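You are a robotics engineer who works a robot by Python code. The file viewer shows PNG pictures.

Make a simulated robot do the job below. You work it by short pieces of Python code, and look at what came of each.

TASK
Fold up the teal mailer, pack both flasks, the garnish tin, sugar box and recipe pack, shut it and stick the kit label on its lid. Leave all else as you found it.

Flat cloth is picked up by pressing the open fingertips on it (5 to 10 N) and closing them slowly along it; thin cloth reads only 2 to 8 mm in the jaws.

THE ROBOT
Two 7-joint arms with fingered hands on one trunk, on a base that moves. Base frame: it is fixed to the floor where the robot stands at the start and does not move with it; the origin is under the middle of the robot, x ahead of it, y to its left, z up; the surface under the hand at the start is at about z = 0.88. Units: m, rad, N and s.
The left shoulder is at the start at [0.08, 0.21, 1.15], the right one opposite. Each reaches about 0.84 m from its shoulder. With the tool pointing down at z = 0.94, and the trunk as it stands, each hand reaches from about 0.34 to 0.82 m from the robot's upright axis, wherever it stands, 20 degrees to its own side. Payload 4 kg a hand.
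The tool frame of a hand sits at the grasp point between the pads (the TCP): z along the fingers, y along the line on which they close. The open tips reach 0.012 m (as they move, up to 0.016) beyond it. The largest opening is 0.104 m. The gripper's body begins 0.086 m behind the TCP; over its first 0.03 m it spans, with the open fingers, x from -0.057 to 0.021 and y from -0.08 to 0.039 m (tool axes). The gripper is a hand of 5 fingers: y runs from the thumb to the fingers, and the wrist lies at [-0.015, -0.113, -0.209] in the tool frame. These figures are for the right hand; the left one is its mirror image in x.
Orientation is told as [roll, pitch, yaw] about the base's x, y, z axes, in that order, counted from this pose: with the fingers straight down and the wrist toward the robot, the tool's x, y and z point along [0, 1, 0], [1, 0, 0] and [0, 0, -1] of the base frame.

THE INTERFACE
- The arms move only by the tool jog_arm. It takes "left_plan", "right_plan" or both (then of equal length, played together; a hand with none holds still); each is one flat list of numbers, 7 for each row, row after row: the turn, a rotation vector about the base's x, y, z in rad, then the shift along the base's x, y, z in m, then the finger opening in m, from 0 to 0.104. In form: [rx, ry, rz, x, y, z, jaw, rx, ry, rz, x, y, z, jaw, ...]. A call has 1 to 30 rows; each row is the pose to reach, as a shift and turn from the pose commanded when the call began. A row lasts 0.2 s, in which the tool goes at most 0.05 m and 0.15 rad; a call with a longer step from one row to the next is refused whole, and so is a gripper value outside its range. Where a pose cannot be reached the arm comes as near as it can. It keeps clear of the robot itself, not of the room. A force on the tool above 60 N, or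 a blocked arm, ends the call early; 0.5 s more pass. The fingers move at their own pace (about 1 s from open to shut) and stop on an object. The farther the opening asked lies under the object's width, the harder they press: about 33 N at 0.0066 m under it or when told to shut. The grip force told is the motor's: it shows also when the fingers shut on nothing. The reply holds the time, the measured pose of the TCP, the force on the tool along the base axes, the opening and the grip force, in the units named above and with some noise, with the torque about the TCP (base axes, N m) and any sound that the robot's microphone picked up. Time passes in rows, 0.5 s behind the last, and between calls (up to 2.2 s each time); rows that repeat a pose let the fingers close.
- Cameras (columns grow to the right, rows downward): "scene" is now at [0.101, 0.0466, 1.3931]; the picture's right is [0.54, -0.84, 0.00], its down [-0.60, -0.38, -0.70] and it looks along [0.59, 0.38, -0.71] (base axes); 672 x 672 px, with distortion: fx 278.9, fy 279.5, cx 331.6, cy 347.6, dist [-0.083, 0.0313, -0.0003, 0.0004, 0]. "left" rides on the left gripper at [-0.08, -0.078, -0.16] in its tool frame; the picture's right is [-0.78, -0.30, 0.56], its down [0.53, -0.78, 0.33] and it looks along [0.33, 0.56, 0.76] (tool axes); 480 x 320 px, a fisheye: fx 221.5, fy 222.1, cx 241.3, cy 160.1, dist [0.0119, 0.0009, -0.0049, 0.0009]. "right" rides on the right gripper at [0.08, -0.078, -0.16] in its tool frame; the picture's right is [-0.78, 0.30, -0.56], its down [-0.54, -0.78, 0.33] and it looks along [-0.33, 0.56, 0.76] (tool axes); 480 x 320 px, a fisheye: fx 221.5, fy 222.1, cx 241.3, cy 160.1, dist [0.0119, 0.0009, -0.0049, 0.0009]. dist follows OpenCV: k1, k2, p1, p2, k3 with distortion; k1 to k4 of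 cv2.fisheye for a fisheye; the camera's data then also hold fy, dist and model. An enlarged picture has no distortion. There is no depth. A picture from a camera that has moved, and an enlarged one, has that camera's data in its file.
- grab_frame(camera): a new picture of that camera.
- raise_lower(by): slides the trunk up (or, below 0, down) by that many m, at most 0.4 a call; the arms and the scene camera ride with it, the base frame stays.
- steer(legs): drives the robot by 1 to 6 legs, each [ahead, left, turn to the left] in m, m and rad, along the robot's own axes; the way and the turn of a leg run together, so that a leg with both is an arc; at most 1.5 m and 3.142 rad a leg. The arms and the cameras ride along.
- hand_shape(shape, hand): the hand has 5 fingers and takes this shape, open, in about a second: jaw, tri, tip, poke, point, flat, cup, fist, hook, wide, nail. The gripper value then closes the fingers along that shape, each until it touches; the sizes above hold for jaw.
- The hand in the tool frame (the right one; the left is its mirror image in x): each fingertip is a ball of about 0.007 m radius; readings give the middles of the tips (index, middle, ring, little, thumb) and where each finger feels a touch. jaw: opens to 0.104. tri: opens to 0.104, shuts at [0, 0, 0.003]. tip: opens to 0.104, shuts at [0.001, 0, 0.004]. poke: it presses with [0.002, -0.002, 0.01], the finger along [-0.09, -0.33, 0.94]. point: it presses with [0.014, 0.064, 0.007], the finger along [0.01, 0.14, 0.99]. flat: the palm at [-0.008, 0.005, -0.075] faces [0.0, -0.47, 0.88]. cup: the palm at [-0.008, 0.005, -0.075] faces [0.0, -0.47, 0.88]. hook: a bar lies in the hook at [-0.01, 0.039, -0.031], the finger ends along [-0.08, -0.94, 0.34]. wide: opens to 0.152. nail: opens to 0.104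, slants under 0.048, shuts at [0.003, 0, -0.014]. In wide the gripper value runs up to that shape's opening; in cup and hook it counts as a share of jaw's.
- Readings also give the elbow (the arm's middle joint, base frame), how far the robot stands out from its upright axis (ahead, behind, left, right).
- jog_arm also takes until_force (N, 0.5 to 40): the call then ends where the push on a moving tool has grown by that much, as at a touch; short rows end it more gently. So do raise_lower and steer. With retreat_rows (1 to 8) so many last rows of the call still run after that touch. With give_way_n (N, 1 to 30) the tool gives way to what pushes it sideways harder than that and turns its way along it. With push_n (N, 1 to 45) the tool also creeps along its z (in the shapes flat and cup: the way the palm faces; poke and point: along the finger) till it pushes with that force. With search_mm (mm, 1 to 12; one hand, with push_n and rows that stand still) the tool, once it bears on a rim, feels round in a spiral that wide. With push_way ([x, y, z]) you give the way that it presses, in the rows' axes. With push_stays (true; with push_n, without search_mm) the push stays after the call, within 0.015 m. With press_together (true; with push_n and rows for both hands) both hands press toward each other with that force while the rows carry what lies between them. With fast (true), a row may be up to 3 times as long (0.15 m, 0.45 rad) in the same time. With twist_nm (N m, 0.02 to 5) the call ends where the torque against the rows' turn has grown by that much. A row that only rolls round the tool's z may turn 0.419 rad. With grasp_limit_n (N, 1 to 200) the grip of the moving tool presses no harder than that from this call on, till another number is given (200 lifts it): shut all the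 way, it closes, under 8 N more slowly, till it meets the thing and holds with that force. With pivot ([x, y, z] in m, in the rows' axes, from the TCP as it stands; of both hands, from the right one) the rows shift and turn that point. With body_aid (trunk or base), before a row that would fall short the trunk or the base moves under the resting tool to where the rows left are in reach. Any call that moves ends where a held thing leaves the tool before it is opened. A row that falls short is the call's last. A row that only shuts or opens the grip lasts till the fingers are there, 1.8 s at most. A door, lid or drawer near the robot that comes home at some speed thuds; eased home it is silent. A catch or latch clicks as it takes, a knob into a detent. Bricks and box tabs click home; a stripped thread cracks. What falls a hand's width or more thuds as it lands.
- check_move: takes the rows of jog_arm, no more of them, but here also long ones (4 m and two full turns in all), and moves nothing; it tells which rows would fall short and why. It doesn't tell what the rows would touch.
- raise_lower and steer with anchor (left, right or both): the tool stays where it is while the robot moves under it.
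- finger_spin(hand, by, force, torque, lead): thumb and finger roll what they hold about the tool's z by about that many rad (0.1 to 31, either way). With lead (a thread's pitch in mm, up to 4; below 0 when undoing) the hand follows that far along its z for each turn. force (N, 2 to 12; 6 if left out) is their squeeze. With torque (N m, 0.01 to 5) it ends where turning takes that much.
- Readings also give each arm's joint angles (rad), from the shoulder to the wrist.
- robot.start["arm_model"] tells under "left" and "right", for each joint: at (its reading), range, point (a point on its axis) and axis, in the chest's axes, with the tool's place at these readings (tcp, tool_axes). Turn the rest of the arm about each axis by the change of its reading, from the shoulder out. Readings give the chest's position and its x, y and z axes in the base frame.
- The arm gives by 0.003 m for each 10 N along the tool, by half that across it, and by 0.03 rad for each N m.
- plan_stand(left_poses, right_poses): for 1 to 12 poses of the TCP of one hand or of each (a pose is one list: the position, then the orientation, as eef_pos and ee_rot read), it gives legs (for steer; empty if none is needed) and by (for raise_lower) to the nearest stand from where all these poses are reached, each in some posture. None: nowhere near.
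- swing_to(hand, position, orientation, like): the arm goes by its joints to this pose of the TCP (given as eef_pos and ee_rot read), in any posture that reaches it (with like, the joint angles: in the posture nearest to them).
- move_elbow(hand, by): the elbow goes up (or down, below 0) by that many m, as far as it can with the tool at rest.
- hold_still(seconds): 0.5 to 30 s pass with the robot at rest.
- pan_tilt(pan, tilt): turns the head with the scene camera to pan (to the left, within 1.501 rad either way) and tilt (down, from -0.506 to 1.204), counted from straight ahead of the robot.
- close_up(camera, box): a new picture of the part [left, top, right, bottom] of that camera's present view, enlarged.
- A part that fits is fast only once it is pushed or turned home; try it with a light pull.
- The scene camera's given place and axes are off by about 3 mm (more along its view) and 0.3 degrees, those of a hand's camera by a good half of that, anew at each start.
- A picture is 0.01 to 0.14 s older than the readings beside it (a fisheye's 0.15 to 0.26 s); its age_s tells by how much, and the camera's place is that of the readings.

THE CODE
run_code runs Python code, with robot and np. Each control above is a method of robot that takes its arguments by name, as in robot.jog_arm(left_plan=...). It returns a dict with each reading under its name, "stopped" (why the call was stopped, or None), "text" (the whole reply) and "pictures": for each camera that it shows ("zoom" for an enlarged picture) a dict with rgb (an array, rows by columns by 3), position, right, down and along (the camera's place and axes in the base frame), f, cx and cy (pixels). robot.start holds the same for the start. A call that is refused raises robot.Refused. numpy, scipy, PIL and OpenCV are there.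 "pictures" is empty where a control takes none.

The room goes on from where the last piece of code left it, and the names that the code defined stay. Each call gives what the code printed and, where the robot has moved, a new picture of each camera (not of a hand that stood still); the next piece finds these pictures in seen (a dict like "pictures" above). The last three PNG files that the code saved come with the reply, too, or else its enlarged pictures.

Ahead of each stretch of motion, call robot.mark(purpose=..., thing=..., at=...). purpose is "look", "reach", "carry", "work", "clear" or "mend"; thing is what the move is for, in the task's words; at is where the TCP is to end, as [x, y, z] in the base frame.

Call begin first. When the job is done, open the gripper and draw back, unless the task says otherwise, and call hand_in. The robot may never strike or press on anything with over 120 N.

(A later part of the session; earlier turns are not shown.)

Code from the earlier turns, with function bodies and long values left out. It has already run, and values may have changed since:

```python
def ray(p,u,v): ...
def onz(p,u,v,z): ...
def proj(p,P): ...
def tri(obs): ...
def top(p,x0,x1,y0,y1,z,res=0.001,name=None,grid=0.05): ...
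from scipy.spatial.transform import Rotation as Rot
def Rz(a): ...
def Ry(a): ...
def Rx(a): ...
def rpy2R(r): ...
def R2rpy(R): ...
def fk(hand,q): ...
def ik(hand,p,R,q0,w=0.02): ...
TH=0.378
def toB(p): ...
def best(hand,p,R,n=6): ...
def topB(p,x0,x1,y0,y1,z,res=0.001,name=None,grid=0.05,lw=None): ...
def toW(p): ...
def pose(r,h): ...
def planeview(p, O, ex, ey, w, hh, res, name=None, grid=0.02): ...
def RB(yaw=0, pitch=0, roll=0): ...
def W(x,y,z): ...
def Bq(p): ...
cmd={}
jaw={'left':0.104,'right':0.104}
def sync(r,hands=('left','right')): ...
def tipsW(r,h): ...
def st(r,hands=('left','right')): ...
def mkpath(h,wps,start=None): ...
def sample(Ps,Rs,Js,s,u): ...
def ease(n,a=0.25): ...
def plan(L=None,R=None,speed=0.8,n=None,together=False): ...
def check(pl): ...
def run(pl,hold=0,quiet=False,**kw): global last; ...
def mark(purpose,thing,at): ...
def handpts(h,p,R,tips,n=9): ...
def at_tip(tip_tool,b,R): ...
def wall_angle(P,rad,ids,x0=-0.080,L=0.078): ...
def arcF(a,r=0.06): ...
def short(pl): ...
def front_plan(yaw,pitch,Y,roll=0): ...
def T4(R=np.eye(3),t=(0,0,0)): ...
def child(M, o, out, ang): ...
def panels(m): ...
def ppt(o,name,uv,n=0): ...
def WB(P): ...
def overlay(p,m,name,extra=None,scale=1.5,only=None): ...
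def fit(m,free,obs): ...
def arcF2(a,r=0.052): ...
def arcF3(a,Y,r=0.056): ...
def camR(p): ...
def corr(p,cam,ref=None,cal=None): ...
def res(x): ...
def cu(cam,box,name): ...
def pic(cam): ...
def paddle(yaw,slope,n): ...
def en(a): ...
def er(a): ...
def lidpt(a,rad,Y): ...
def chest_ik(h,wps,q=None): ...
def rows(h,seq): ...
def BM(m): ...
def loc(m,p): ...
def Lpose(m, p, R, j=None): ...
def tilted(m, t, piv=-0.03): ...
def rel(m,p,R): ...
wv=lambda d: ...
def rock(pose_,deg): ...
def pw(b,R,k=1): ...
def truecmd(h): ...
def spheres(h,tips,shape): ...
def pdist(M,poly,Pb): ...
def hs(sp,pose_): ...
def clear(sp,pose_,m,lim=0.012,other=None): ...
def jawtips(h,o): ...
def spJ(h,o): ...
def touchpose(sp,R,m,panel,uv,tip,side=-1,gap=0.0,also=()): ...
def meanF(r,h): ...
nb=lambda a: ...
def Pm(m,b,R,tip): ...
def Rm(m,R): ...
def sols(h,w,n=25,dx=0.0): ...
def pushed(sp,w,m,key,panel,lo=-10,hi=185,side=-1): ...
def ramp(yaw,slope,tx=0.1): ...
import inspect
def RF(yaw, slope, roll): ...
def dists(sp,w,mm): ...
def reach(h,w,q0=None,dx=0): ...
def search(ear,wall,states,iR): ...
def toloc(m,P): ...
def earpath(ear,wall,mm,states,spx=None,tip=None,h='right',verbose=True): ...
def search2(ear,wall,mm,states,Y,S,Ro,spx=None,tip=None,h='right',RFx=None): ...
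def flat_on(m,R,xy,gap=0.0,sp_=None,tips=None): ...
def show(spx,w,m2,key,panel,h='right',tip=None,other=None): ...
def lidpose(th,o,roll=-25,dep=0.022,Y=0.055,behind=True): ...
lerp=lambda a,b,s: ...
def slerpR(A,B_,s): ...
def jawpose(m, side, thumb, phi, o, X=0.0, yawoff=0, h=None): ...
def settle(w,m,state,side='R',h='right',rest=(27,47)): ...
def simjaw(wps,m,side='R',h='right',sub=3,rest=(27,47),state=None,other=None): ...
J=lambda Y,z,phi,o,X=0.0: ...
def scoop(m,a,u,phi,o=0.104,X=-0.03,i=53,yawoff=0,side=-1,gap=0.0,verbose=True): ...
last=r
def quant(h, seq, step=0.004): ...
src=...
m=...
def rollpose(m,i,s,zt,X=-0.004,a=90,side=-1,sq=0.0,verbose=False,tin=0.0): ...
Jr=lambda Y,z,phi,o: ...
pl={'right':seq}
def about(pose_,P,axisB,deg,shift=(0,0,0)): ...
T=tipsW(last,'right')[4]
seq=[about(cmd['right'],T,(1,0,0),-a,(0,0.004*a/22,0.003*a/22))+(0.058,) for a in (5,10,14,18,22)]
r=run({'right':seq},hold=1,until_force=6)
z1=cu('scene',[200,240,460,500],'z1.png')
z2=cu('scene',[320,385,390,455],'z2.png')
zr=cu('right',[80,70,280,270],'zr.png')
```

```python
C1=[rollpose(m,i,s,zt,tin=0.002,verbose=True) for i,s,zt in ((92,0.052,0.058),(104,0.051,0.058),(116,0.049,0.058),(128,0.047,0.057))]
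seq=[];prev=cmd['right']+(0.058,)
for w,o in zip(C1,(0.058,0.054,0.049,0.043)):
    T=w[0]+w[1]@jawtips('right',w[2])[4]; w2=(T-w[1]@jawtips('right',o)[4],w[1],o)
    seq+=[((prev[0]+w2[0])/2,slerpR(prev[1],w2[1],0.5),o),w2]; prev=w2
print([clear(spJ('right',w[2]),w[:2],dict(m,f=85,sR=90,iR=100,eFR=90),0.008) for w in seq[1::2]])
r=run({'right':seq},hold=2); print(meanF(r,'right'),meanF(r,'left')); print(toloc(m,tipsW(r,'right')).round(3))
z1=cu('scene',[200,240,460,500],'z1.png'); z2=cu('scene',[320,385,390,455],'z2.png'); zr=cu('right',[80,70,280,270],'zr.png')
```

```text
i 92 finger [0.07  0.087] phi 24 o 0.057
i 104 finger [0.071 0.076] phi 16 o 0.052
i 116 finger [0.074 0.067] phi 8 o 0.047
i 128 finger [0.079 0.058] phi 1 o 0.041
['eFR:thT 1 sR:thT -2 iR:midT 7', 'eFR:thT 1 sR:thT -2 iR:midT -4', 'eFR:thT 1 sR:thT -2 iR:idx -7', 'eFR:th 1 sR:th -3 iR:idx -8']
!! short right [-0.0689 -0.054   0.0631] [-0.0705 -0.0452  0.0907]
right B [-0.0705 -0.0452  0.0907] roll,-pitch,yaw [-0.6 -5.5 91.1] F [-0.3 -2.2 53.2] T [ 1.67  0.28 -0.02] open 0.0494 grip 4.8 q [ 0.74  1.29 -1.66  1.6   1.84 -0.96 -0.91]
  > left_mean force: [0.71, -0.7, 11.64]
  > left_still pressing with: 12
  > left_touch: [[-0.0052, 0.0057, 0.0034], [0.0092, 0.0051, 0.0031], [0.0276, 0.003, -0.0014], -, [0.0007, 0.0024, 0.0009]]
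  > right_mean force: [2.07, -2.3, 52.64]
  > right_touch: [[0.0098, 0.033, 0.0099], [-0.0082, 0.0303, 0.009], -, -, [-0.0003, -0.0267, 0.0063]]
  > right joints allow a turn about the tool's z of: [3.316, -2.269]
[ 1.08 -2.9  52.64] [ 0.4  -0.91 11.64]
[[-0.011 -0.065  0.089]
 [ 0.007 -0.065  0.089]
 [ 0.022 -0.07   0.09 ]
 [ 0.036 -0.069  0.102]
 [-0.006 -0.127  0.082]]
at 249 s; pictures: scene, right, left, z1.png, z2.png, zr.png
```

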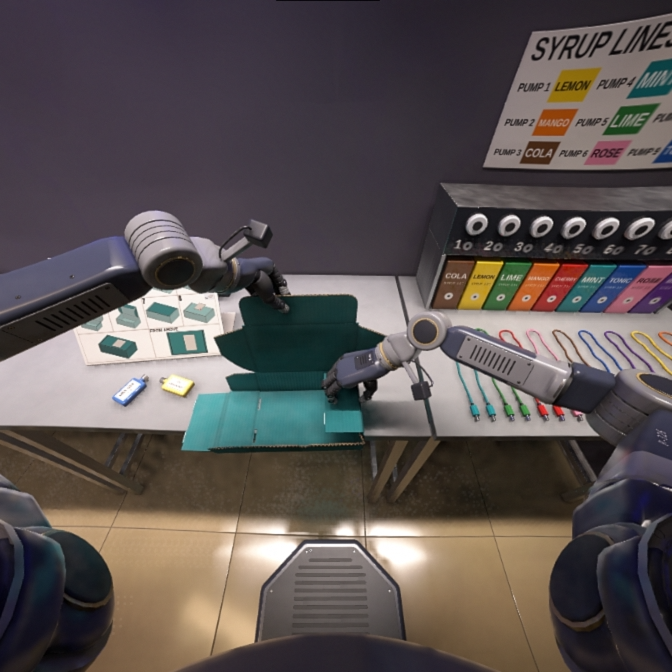

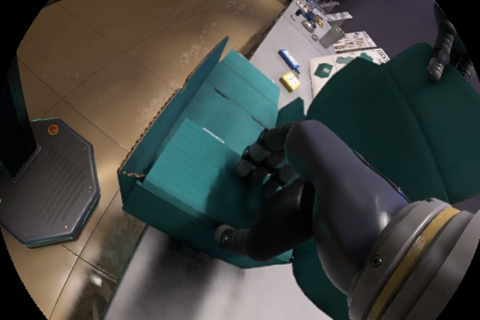

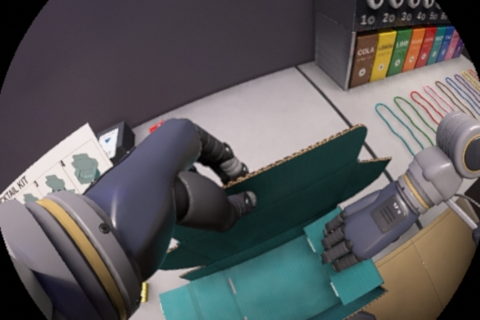

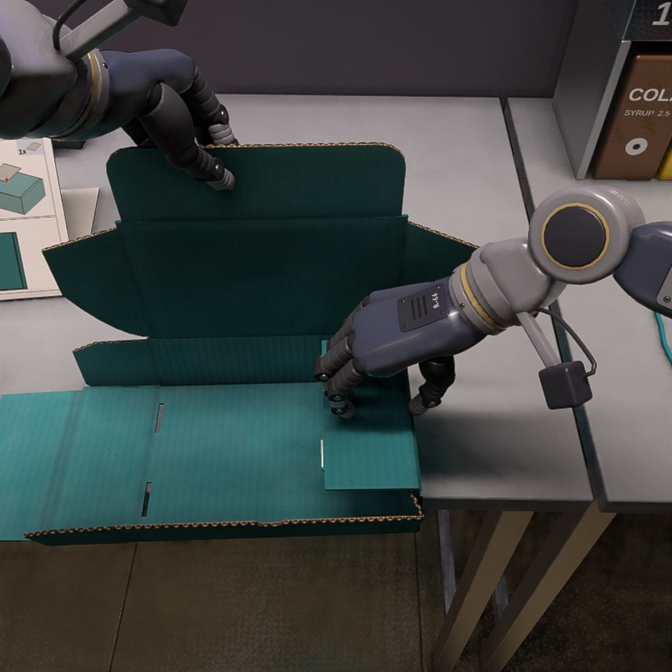

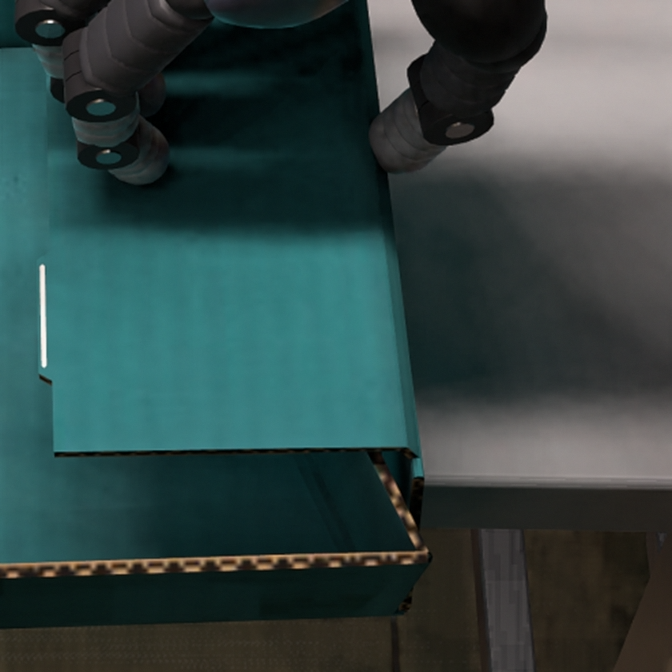

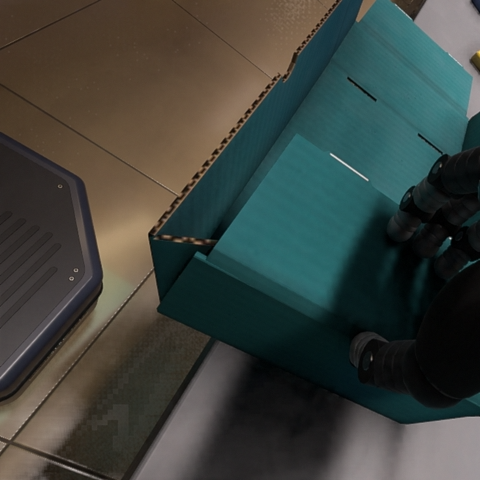

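```python
cmd['right']=seq[-1][:2]; jaw['right']=seq[-1][2]
back=[seq[5],seq[3],seq[1],seq[0]]
back=[(p,R,0.058 if k>0 else 0.05) for k,(p,R,o) in enumerate(back)]
full=[];prev=cmd['right']
for w in back:
    n=int(np.ceil(Rot.from_matrix(w[1]@prev[1].T).magnitude()/0.145))
    full+=[(prev[0]+(w[0]-prev[0])*(k+1)/n,slerpR(prev[1],w[1],(k+1)/n),w[2]) for k in range(n)]; prev=w
mark('mend','teal mailer',full[-1][0])
r=run({'right':full},hold=2); print(meanF(r,'right'),meanF(r,'left')); print(toloc(m,tipsW(r,'right')).round(3))
z1=cu('scene',[200,240,460,500],'z1.png'); z2=cu('scene',[320,385,390,455],'z2.png'); zl=cu('left',[260,170,400,310],'zl.png')
```

```text
right B [-0.0669 -0.0505  0.0832] roll,-pitch,yaw [ -0.  -30.3  91.4] F [ 0.5 -1.7  1.6] T [-0.08 -0.02  0.02] open 0.0584 grip 0.1 q [ 0.94  0.94 -1.56  1.48  2.09 -1.08 -1.41]
  > left_mean force: [0.46, -0.46, 10.92]
  > left_still pressing with: 12
  > left_touch: [[-0.0058, 0.006, 0.0027], [0.01, 0.005, 0.0031], [0.0271, 0.0036, -0.0027], -, [0.0003, 0.0017, 0.0013]]
  > right_mean force: [0.79, -2.31, 1.61]
  > right_touch: [-, [-0.0098, 0.035, 0.0121], -, -, [-0.0002, -0.0327, 0.0057]]
  > right joints allow a turn about the tool's z of: [0.698, -2.094]
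[-0.12 -2.44  1.61] [ 0.26 -0.6  10.92]
[[-0.008 -0.07   0.094]
 [ 0.009 -0.07   0.096]
 [ 0.025 -0.072  0.098]
 [ 0.041 -0.075  0.11 ]
 [-0.002 -0.134  0.058]]
at 250 s; pictures: scene, right, left, z1.png, z2.png, zl.png
```

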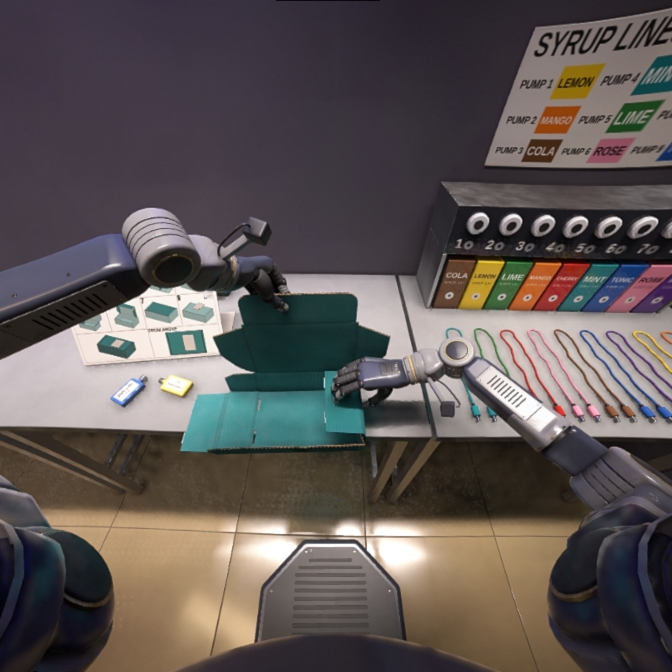

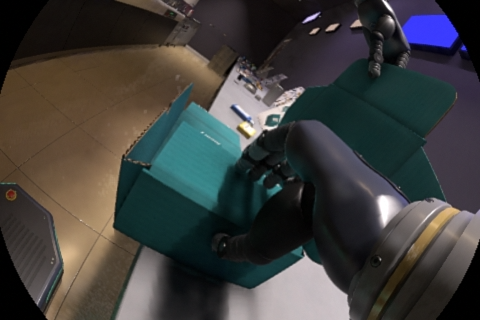

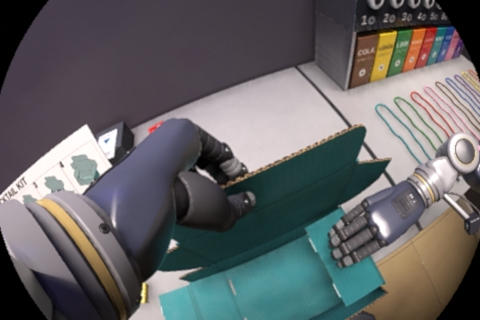

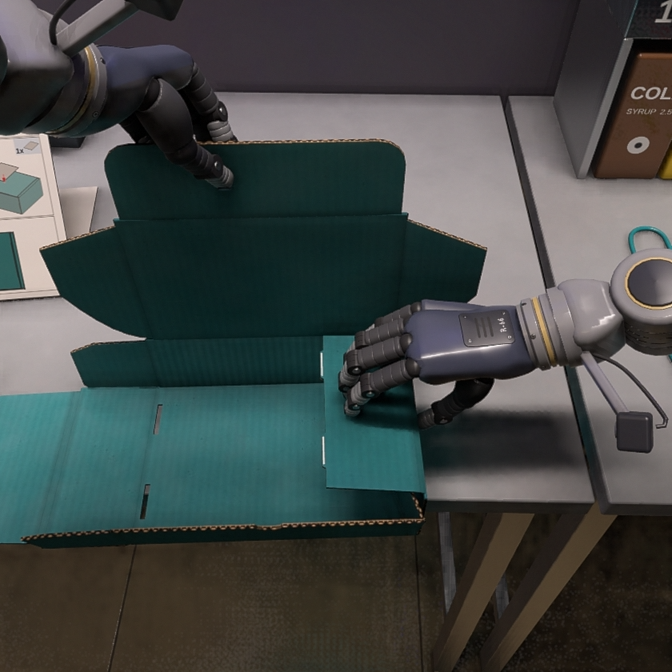

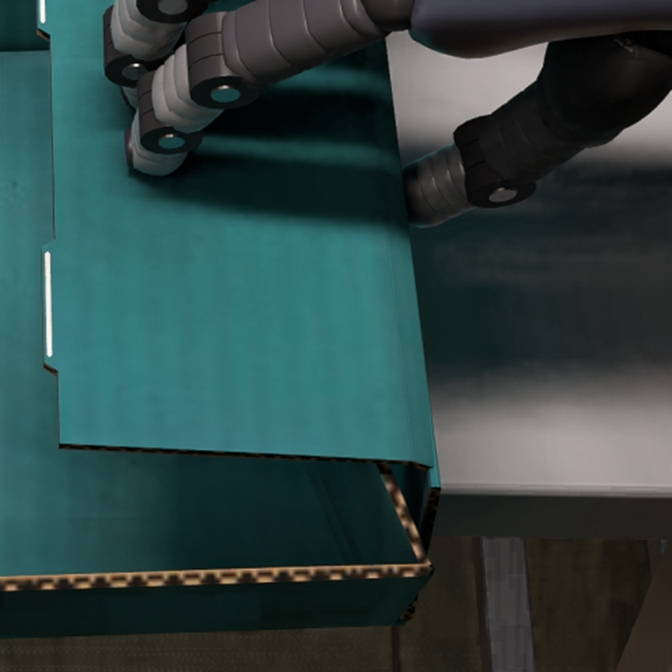

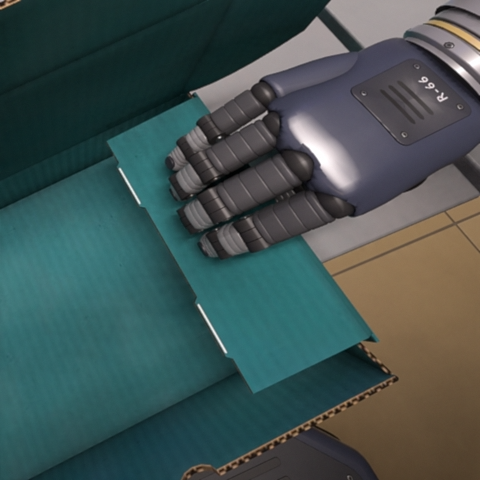

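```python
T=tipsW(last,'right')[4]; c0=cmd['right']
seqR=[about(c0,T,(1,0,0),a)+(0.058,) for a in (3,7,12,17,21,23)]
p0,RLj=cmd['left']; dx=wv(BM(m)[:3,:3]@np.array([-0.012,0,0]))
seqL=[(p0+dx*s,RLj,0.0) for s in (0.2,0.5,0.8,1,1,1)]
r=run({'right':seqR,'left':seqL}); print(toloc(m,tipsW(r,'right')).round(3))
z1=cu('scene',[200,240,460,500],'z1.png'); z2=cu('scene',[320,385,390,455],'z2.png'); zl=cu('left',[260,170,400,310],'zl.png')
```

```text
right B [-0.0684 -0.0611  0.0927] roll,-pitch,yaw [ -0.3 -52.9  92. ] F [-0.  -1.9 -0.4] T [-0.08 -0.03 -0.02] open 0.0591 grip 0.0 q [ 0.98  0.72 -1.44  1.24  2.33 -1.34 -1.74]
left B [0.0029 0.0812 0.2852] roll,-pitch,yaw [-25.2  -0.9  -3.1] F [ 0.2 -0.6 11.7] T [ 0.   -0.13 -0.06] open 0.0041 grip 33.1 q [ 0.91  1.74 -1.39  1.88  1.42 -1.    1.19]
  > left_touch: [[-0.0055, 0.006, 0.0031], [0.0106, 0.0051, 0.003], [0.0271, 0.0024, -0.002], -, [0.0007, 0.002, 0.0013]]
  > right_touch: [-, -, -, -, [0.0004, -0.0351, 0.008]]
  > left joints allow a turn about the tool's z of: [3.316, 0.0]
  > right joints allow a turn about the tool's z of: [1.92, -1.745]
[[-0.01  -0.089  0.115]
 [ 0.007 -0.089  0.117]
 [ 0.023 -0.091  0.119]
 [ 0.039 -0.1    0.127]
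 [-0.003 -0.135  0.056]]
at 252 s; pictures: scene, right, left, z1.png, z2.png, zl.png
```

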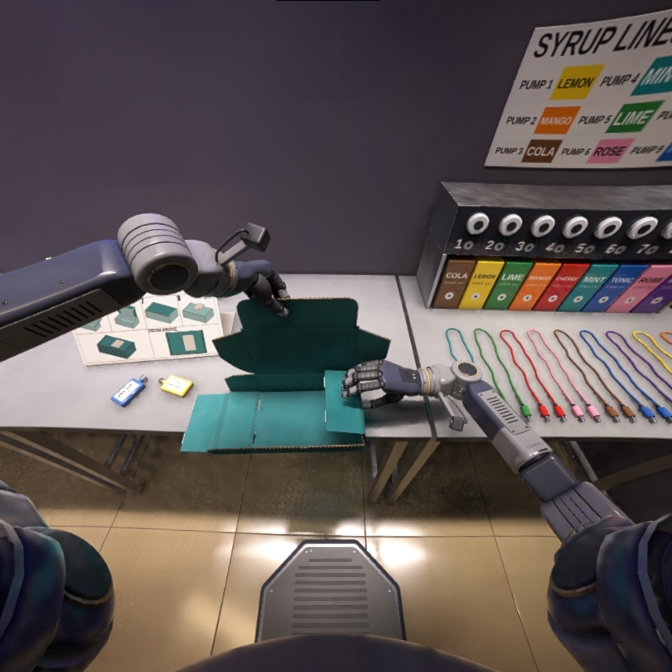

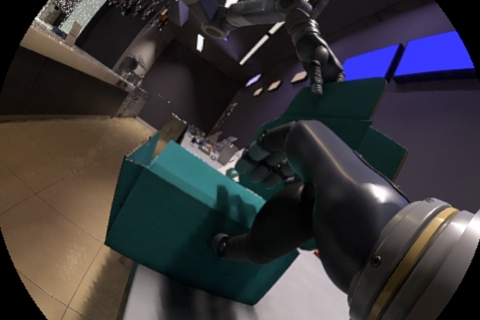

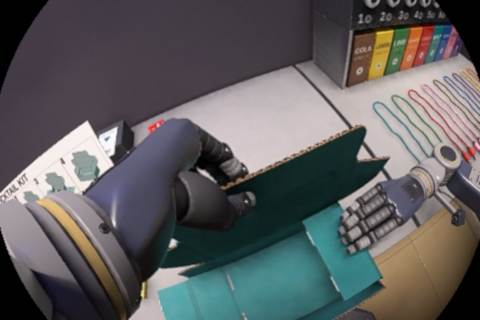

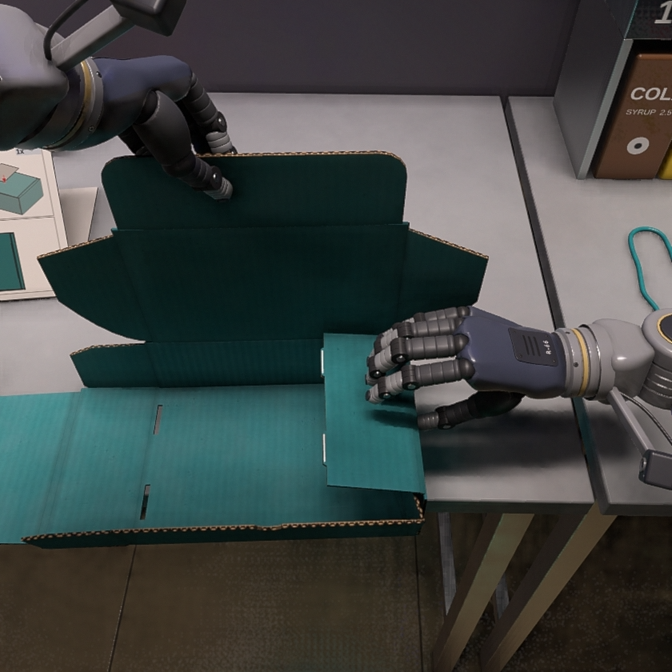

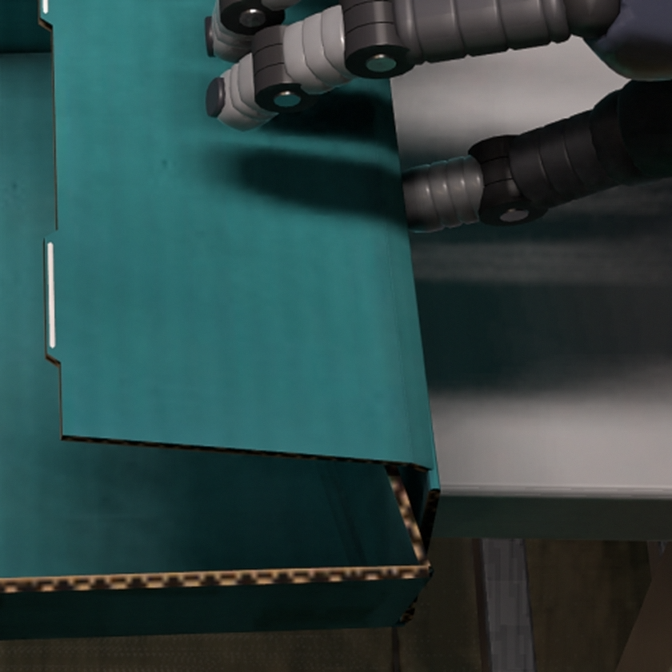

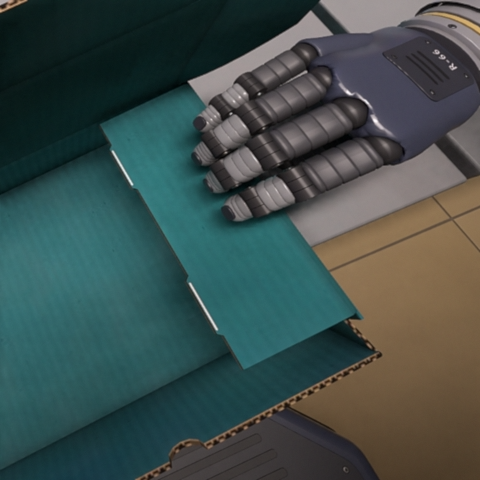

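```python
def rollseq(items,X=-0.004,side=-1,tin=0.002,start=None):
    h='right' if side<0 else 'left'; out=[]; prev=start or cmd[h]+(jaw[h],)
    for i,s,zt,o in items:
        w=rollpose(m,i,s,zt,X=X,side=side,tin=tin); T=w[0]+w[1]@jawtips(h,w[2])[4]; w2=(T-w[1]@jawtips(h,o)[4],w[1],o)
        n=int(np.ceil(Rot.from_matrix(w2[1]@prev[1].T).magnitude()/0.12))
        out+=[(prev[0]+(w2[0]-prev[0])*(k+1)/n,slerpR(prev[1],w2[1],(k+1)/n),o) for k in range(n)]; prev=w2
    return out
seq=rollseq([(88,0.052,0.057,0.058),(104,0.051,0.057,0.054),(116,0.049,0.057,0.049)])
mark('work','teal mailer',seq[-1][0])
r=run({'right':seq},until_force=8); print(toloc(m,tipsW(r,'right')).round(3))
z1=cu('scene',[200,240,460,500],'z1.png'); z2=cu('scene',[320,385,390,455],'z2.png'); zl=cu('left',[260,170,400,310],'zl.png')
```

```text
right B [-0.0681 -0.0513  0.0829] roll,-pitch,yaw [ -0.1 -26.   91.7] F [ 0.3 -2.8  1.9] T [ 0.09  0.03 -0.06] open 0.0517 grip 5.0 q [ 0.92  1.   -1.59  1.51  2.06 -1.04 -1.34]
  > left_touch: [[-0.0117, 0.0048, 0.0033], [0.0106, 0.0041, 0.0034], [0.0265, 0.0029, -0.0023], -, [-0.0002, 0.0014, 0.0025]]
  > right_touch: [[0.0092, 0.0345, 0.0105], [-0.0114, 0.0339, 0.0116], -, -, [0.0009, -0.0283, 0.0066]]
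  > right joints allow a turn about the tool's z of: [0.698, -2.269]
  > stopped in row 6 (right hand): the force on the tool changed by as much as was asked; the commanded pose now lies on the row's line, as far along as the tool got
STOPPED stopped in row 6 (right hand): the force on the tool changed by as much as was asked; the commanded pose now lies on the row's line, as far along as the tool got
[[-0.009 -0.072  0.091]
 [ 0.008 -0.07   0.091]
 [ 0.024 -0.076  0.092]
 [ 0.039 -0.08   0.106]
 [-0.004 -0.132  0.063]]
at 254 s; pictures: scene, right, z1.png, z2.png, zl.png
```

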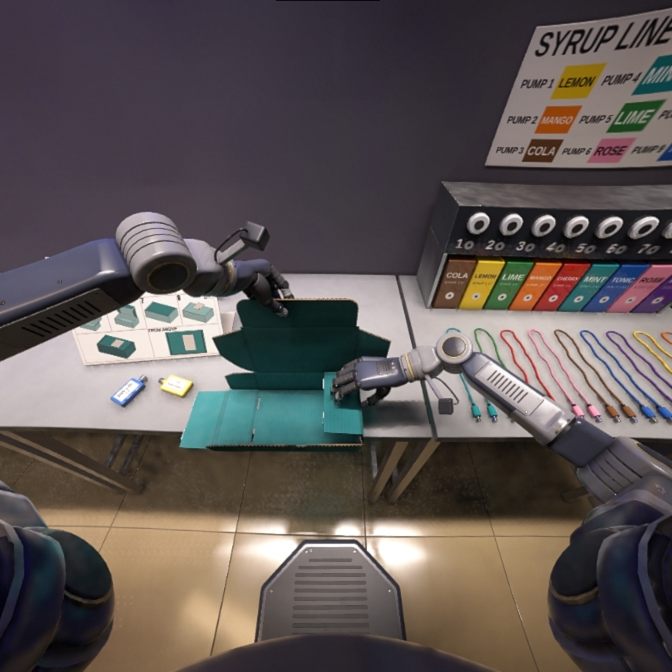

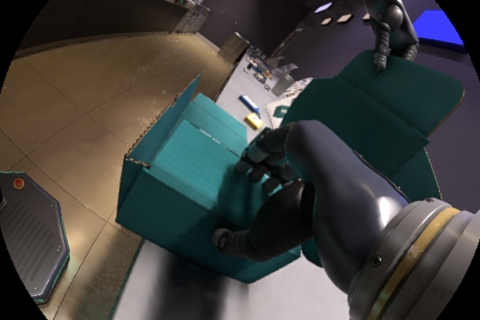

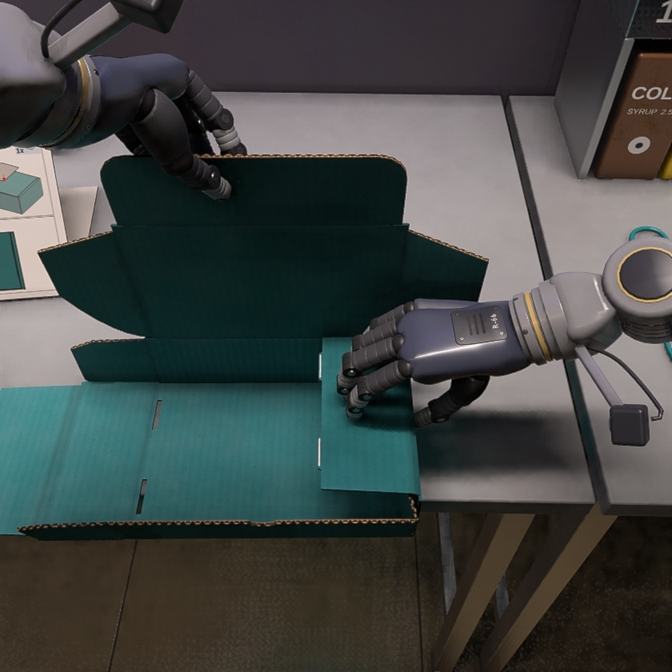

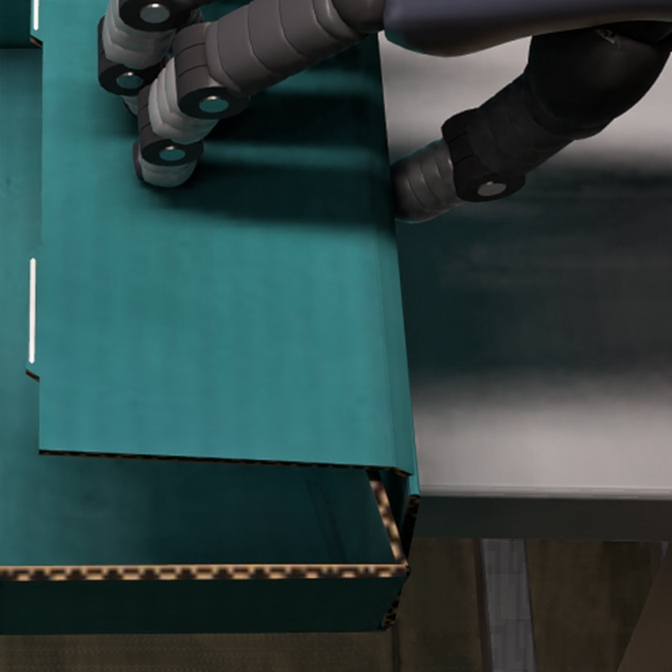

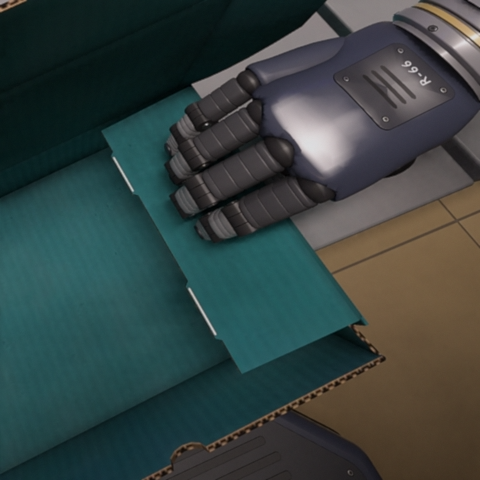

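```python
z3=cu('scene',[350,420,380,455],'z3.png'); zr=cu('right',[105,135,175,205],'zr.png'); zl2=cu('left',[345,240,395,290],'zl2.png')
m=fit(dict(m,f=77,b=87),['x','y','yaw','b','f','lid'],[(z1,'eFL',3,(18,527)),(z1,'eBL',3,(71,348)),(z1,'lid',1,(114,225)),(z1,'lid',2,(409,225)),(z1,'wL',5,(39,252)),(z1,'sL',1,(40,540)),(z2,'f',1,(403,569)),(z2,'f',0,(387,626)),(z1,'eBL',1,(86,382))])
print([toloc(m,WB(ppt(panels(m),'f',k))).round(3) for k in range(4)])
```

```text
{'x': -0.0682, 'y': 0.0555, 'yaw': -0.0568, 'b': 87.239, 'f': 77.5383, 'lid': 5.9595} res [  0.2  -0.2   0.5   0.5  -0.7   0.9  -0.4  -0.1   0.3  -1.2  -1.2   0.3   8.4  -0.4 -10.    0.5   4.2   0.4]
[array([[-0.081, -0.126,  0.   ]]), array([[-0.098, -0.126,  0.076]]), array([[-0.098,  0.126,  0.076]]), array([[-0.081,  0.126,  0.   ]])]
at 254 s; pictures: z3.png, zr.png, zl2.png
```

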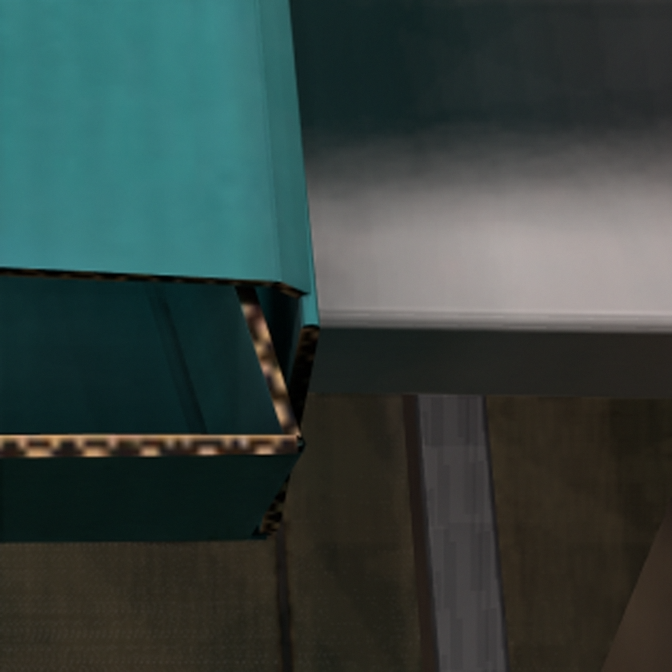

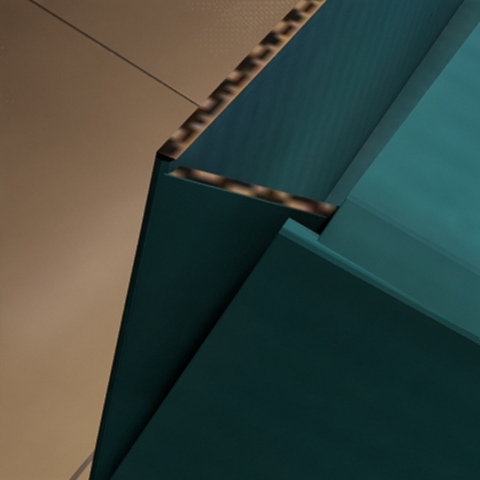

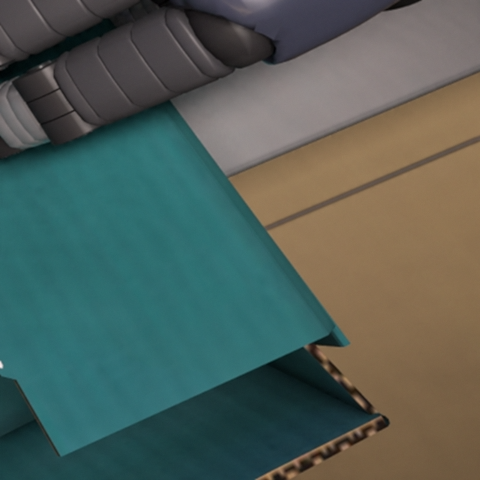

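```python
m.update(sR=91,iR=94,eFR=105,eBR=91,tuck=-2)
def RM(yaw,pitch,roll): return Rz(TH)@BM(m)[:3,:3]@Rz(-TH)@RB(yaw,pitch,roll)
def basehold(pitch,o,X=-0.028,Y=0.035,roll=-10,yaw=0,gap=0.0):
    R=RM(yaw,pitch,roll); t=jawtips('left',o); p=WB(loc(m,[X,Y,0.02]))-R@t[1]; z=toloc(m,p+t[:4]@R.T)[:,2].min()
    return (p+np.array([0,0,0.007+gap-z]),R,o)
for pitch,o in ((-10,0.085),(-18,0.085),(-26,0.085),(-34,0.085),(-15,0.075),(-25,0.075),(-32,0.075)):
    w=basehold(pitch,o); s=spJ('left',o); Pb=hs(s,w[:2]); hit=None
    for a in np.arange(110,50,-0.5):
        d,q=pdist(*panels(dict(m,f=a))['f'],Pb); d=d-s[1]; fi=[i for i,n in enumerate(s[2]) if n.startswith('th')]
        if d[fi].min()<0 and a<105: i=fi[d[fi].argmin()]; hit=(a,s[2][i],q[i,:2].round(3)); break
    print(pitch,o,toloc(m,w[0]+jawtips('left',o)[[1,4]]@w[1].T).round(3).tolist(),hit,reach('left',w)[0],reach('left',w)[1].round(2),'|',clear(s,w[:2],m,0.02,(spJ('right',0.052),pose(last,'right'))))
```

```text
-10 0.085 [[-0.028, 0.035, 0.007], [-0.126, 0.024, 0.028]] (np.float64(86.0), 'thenar', array([ 0.09 , -0.036])) True [ 0.83  1.23 -2.07  2.13  0.52 -1.19  1.66] | base:midT 0 f:thenar -4 TABLE:midT 3
-18 0.085 [[-0.028, 0.035, 0.007], [-0.122, 0.024, 0.041]] (np.float64(86.0), 'th', array([ 0.083, -0.032])) True [ 0.78  1.33 -1.99  2.05  0.82 -1.14  1.58] | base:midT 0 f:th -8 TABLE:midT 3
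-26 0.085 [[-0.028, 0.035, 0.007], [-0.116, 0.024, 0.054]] (np.float64(89.0), 'th', array([ 0.085, -0.031])) True [ 0.73  1.41 -1.94  1.95  1.1  -1.11  1.46] | base:midT 0 f:th -7 TABLE:midT 3
-34 0.085 [[-0.028, 0.035, 0.007], [-0.109, 0.024, 0.066]] (np.float64(89.5), 'th', array([ 0.082, -0.028])) True [ 0.69  1.44 -1.9   1.83  1.34 -1.14  1.3 ] | base:midT 0 f:th -8 TABLE:midT 3
-15 0.075 [[-0.028, 0.035, 0.007], [-0.114, 0.024, 0.034]] (np.float64(92.5), 'thenar', array([ 0.092, -0.036])) True [ 0.79  1.29 -2.01  2.07  0.72 -1.15  1.6 ] | base:midT 0 f:th -10 TABLE:midT 3
-25 0.075 [[-0.028, 0.035, 0.007], [-0.108, 0.024, 0.048]] (np.float64(95.5), 'th', array([ 0.086, -0.032])) True [ 0.73  1.4  -1.95  1.95  1.07 -1.1   1.46] | base:midT 0 f:th -8 TABLE:midT 3
-32 0.075 [[-0.028, 0.035, 0.007], [-0.102, 0.024, 0.058]] (np.float64(98.0), 'th', array([ 0.087, -0.031])) True [ 0.7   1.43 -1.91  1.84  1.29 -1.12  1.33] | base:midT 0 f:th -8 TABLE:midT 3
at 254 s; pictures: none, as the robot has not moved
```

```python
def frontpinch(f,pitch,o,Y=0.045,u=0.048,roll=-22):
    R=RM(0,pitch,roll); a=np.radians(f); P=np.array([-0.081-u*np.cos(a)-0.0015,Y,u*np.sin(a)])
    return (WB(loc(m,P))-R@np.array([0,0.004 if o<0.01 else 0,0]),R,o)
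p0,RLj=cmd['left']; ex=wv(BM(m)[:3,:3]@np.array([1.,0,0])); up=np.array([0,0,1.0])
rel=[(p0+up*0.003,RLj,0.0),(p0+up*0.006+ex*0.006,RLj,0.0),(p0+up*0.006+ex*0.016,RLj,0.015),(p0+up*0.007+ex*0.026,RLj,0.035),(p0+up*0.012+ex*0.032,RLj,0.05)]
fp=frontpinch(77.5,5,0.05)
wpL=[(p0+up*0.045+ex*0.02,RLj,0.05),(p0+up*0.055-ex*0.04,RLj,0.05),(p0+up*0.0-ex*0.12,fp[1],0.05),(fp[0]+up*0.09+ex*0.008,fp[1],0.05),(fp[0]+up*0.035,fp[1],0.05),fp]
sv=cmd['left'],jaw['left']; cmd['left']=rel[-1][:2]; jaw['left']=0.05; rest=plan(L=wpL,speed=0.8)['left']; cmd['left'],jaw['left']=sv
pl={'left':rel+rest}; print(short(pl))
Rn_=(spheres('right',np.array(last['right_fingertips']),'jaw'),pose(last,'right'))
for w in rest: print(toloc(m,w[0]).round(3),clear(spJ('left',0.05),w[:2],dict(m,b=81,lid=0,tuck=0),0.02,Rn_))
chest_ik('left',wpL)
```

```text
18 rows: left hand would fall short: row 14, 15, 16 (row 14: the arm would meet the robot's body; short by 0.029 m and 0.0 rad; another posture of the arm reaches the last pose; with body_aid the robot looks for a place from which the rows
[[0.1   0.027 0.311]] tuck:midT -6
[[0.087 0.027 0.328]] tuck:ringT 7
[[0.047 0.027 0.334]] 
[[0.009 0.026 0.33 ]] 
[[-0.027  0.024  0.306]] 
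[[-0.05   0.027  0.277]] 
[[-0.063  0.033  0.244]] 
[[-0.072  0.038  0.206]] 
[[-0.08   0.043  0.166]] 
[[-0.087  0.045  0.127]] 
[[-0.093  0.045  0.09 ]] f:thT 19
[[-0.093  0.045  0.062]] f:th 18
[[-0.093  0.045  0.047]] f:th 17
[ 0.86  1.8  -1.3   1.73  1.55 -1.09  1.09] 0.0 0.0 elbow [-0.24  0.44  0.45] wrist [-0.08  0.19  0.51]
[ 0.98  1.84 -1.2   1.94  1.59 -1.13  1.21] 0.0 0.0 elbow [-0.27  0.46  0.46] wrist [-0.14  0.19  0.52]
[ 1.07  1.8  -1.24  2.36  1.28 -1.16  1.59] 0.0 0.0 elbow [-0.29  0.47  0.45] wrist [-0.25  0.17  0.46]
[ 1.23  1.35 -1.99  2.49  0.38 -1.05  1.67] 0.0 0.0 elbow [-0.34  0.49  0.33] wrist [-0.28  0.19  0.32]
[ 1.31  1.2  -2.27  2.4   0.07 -0.97  1.69] 0.0 0.0 elbow [-0.36  0.48  0.29] wrist [-0.29  0.19  0.26]
[ 1.35  1.13 -2.38  2.31 -0.07 -0.9   1.71] 0.0 0.0 elbow [-0.37  0.48  0.27] wrist [-0.29  0.19  0.23]
at 254 s; pictures: scene
```

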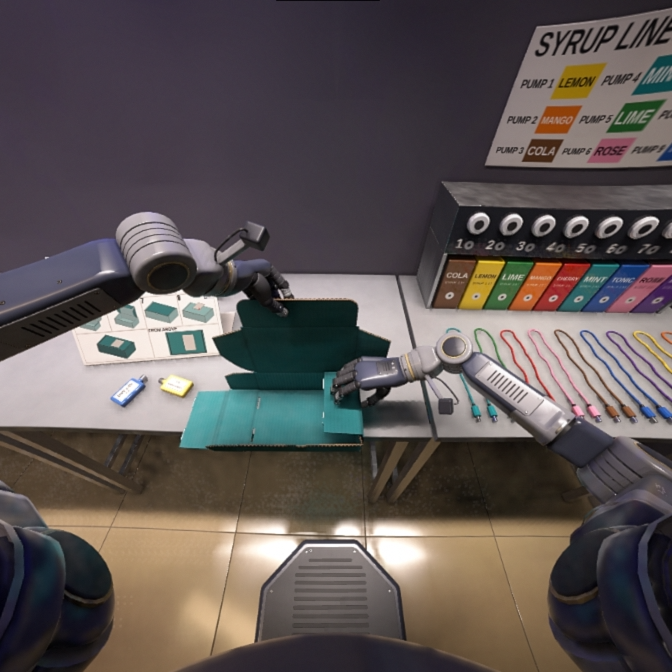

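```python
rel=[(p0+up*0.003,RLj,0.0),(p0+up*0.006+ex*0.006,RLj,0.0),(p0+up*0.006+ex*0.016,RLj,0.015),(p0+up*0.008+ex*0.026,RLj,0.035),(p0+up*0.018+ex*0.036,RLj,0.055),(p0+up*0.04+ex*0.034,RLj,0.06)]
for roll,pitch in ((-35,0),(-45,0),(-45,4)):
    fp=frontpinch(77.5,pitch,0.05,roll=roll,Y=0.035,u=0.05)
    Rt=RM(0,-10,roll)
    wpL=[(p0+up*0.058+ex*0.01,RLj,0.06),(p0+up*0.05-ex*0.045,slerpR(RLj,Rt,0.4),0.06),(p0-up*0.03-ex*0.10,Rt,0.05),(fp[0]+up*0.10+ex*0.025,Rt,0.05),(fp[0]+up*0.04+ex*0.002,slerpR(Rt,fp[1],0.7),0.05),fp]
    cmd['left']=rel[-1][:2]; jaw['left']=0.06; rest=plan(L=wpL,speed=0.8)['left']; cmd['left'],jaw['left']=sv
    pl={'left':rel+rest}; print(roll,pitch,short(pl)); print([clear(spJ('left',0.05),w[:2],dict(m,b=81,lid=0,tuck=0),0.012,Rn_) for w in rest]); print(toloc(m,fp[0]+jawtips('left',0.0)@fp[1].T).round(3))
```

```text
-35 0 18 rows: every row is in reach
['tuck:ringT 10', '', '', '', '', '', '', '', '', '', '', '']
[[-0.086  0.028  0.049]
 [-0.086  0.042  0.039]
 [-0.085  0.057  0.033]
 [-0.083  0.076  0.035]
 [-0.101  0.033  0.046]]
-45 0 18 rows: every row is in reach
['tuck:ringT 10', '', '', '', '', '', '', '', '', '', '', 'f:palm -0 eFL:palm 1']
[[-0.086  0.028  0.05 ]
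 [-0.086  0.04   0.038]
 [-0.085  0.054  0.03 ]
 [-0.083  0.073  0.028]
 [-0.101  0.033  0.047]]
-45 4 18 rows: every row is in reach
['tuck:ringT 10', '', '', '', '', '', '', '', '', '', '', 'f:palm -2 eFL:palm -0']
[[-0.086  0.028  0.051]
 [-0.086  0.04   0.039]
 [-0.084  0.054  0.03 ]
 [-0.082  0.073  0.028]
 [-0.101  0.033  0.046]]
at 254 s; pictures: scene
```

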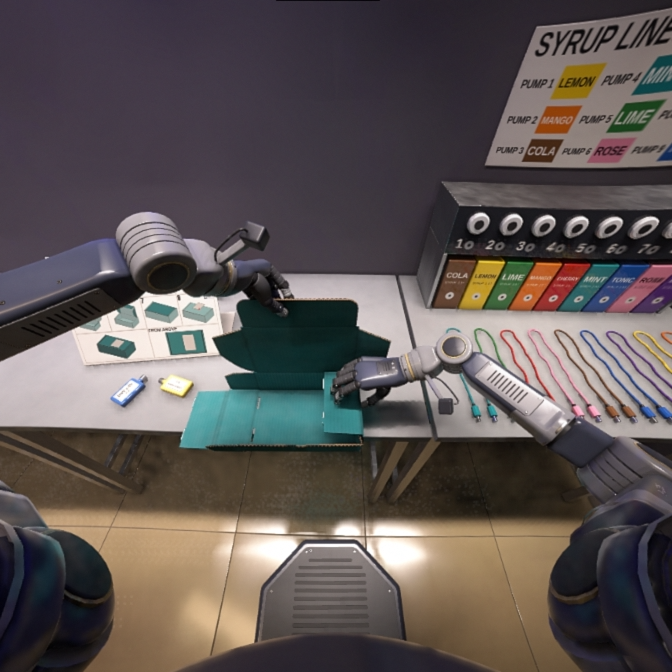

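```python
fp=frontpinch(77.5,0,0.05,roll=-33,Y=0.035,u=0.054); Rt=RM(0,-10,-33)
wpL=[(p0+up*0.06+ex*0.012,RLj,0.06),(p0+up*0.052-ex*0.045,slerpR(RLj,Rt,0.4),0.06),(p0-up*0.03-ex*0.10,Rt,0.05),(fp[0]+up*0.10+ex*0.025,Rt,0.05),(fp[0]+up*0.04+ex*0.002,slerpR(Rt,fp[1],0.7),0.05),fp]
cmd['left']=rel[-1][:2]; jaw['left']=0.06; rest=plan(L=wpL,speed=0.8)['left']; cmd['left'],jaw['left']=sv
rest=[(p,R,0.06 if k<4 else 0.05) for k,(p,R,o) in enumerate(rest)]
pl={'left':rel+rest}; print(short(pl))
jaw['right']=0.052
r=run({'right':[cmd['right']+(0.052,)]*3},push_n=6,push_way=[0,0,-1],push_stays=True)
mark('reach','teal mailer',fp[0])
r=run(pl); st(r,('right',)); print(toloc(m,tipsW(r,'right')).round(3))
z1=cu('scene',[200,240,460,500],'z1.png'); z2=cu('scene',[320,385,390,455],'z2.png'); overlay(z1,m,'o1.png')
```

```text
18 rows: every row is in reach
right B [-0.0688 -0.05    0.0831] roll,-pitch,yaw [ -0.2 -26.1  91.7] F [ 0.4 -1.2  6.9] T [ 0.2  -0.06 -0.03] open 0.0525 grip 0.0 q [ 0.92  1.   -1.59  1.51  2.06 -1.04 -1.34]
  > left_mean force: [0.13, 1.17, 3.16]
  > left_touch: [[-0.0079, 0.0049, 0.0044], [0.0114, 0.0043, 0.0024], [0.0265, 0.0045, -0.002], -, [0.0009, 0.002, 0.0012]]
  > right_mean force: [1.1, -1.67, 4.85]
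  > right_still pressing with: 6
  > right_touch: [-, [-0.0115, 0.0341, 0.0118], -, -, [-0.0007, -0.0275, 0.0064]]
  > right joints allow a turn about the tool's z of: [0.698, -2.269]
left B [-0.162   0.0902  0.0553] roll,-pitch,yaw [-33.1  -0.7  -0.1] F [-0.3  0.8 -0.4] T [ 0.01 -0.03 -0.02] open 0.0504 grip 0.1 q [ 1.64  0.99 -2.35  2.26  0.27 -0.68  1.31]
  > right_still pressing with: 6
  > right_touch: [-, [-0.0097, 0.0329, 0.0121], -, -, [0.0007, -0.0282, 0.0063]]
  > left joints allow a turn about the tool's z of: [4.712, -1.047]
right B [-0.0694 -0.0492  0.0814] roll,-pitch,yaw [ -0.2 -26.2  91.7] F [-0.  -0.1  5.6] T [ 0.14 -0.06  0.  ] open 0.0522 grip 0.2 q [ 0.92  1.   -1.59  1.5   2.05 -1.04 -1.35]
  > right_still pressing with: 6
  > right_touch: [-, [-0.0097, 0.0329, 0.0121], -, -, [0.0007, -0.0282, 0.0063]]
  > left joints allow a turn about the tool's z of: [4.712, -1.047]
[[-0.008 -0.073  0.089]
 [ 0.009 -0.073  0.09 ]
 [ 0.025 -0.073  0.092]
 [ 0.04  -0.078  0.105]
 [ 0.    -0.134  0.061]]
at 259 s; pictures: scene, left, z1.png, z2.png, o1.png
```

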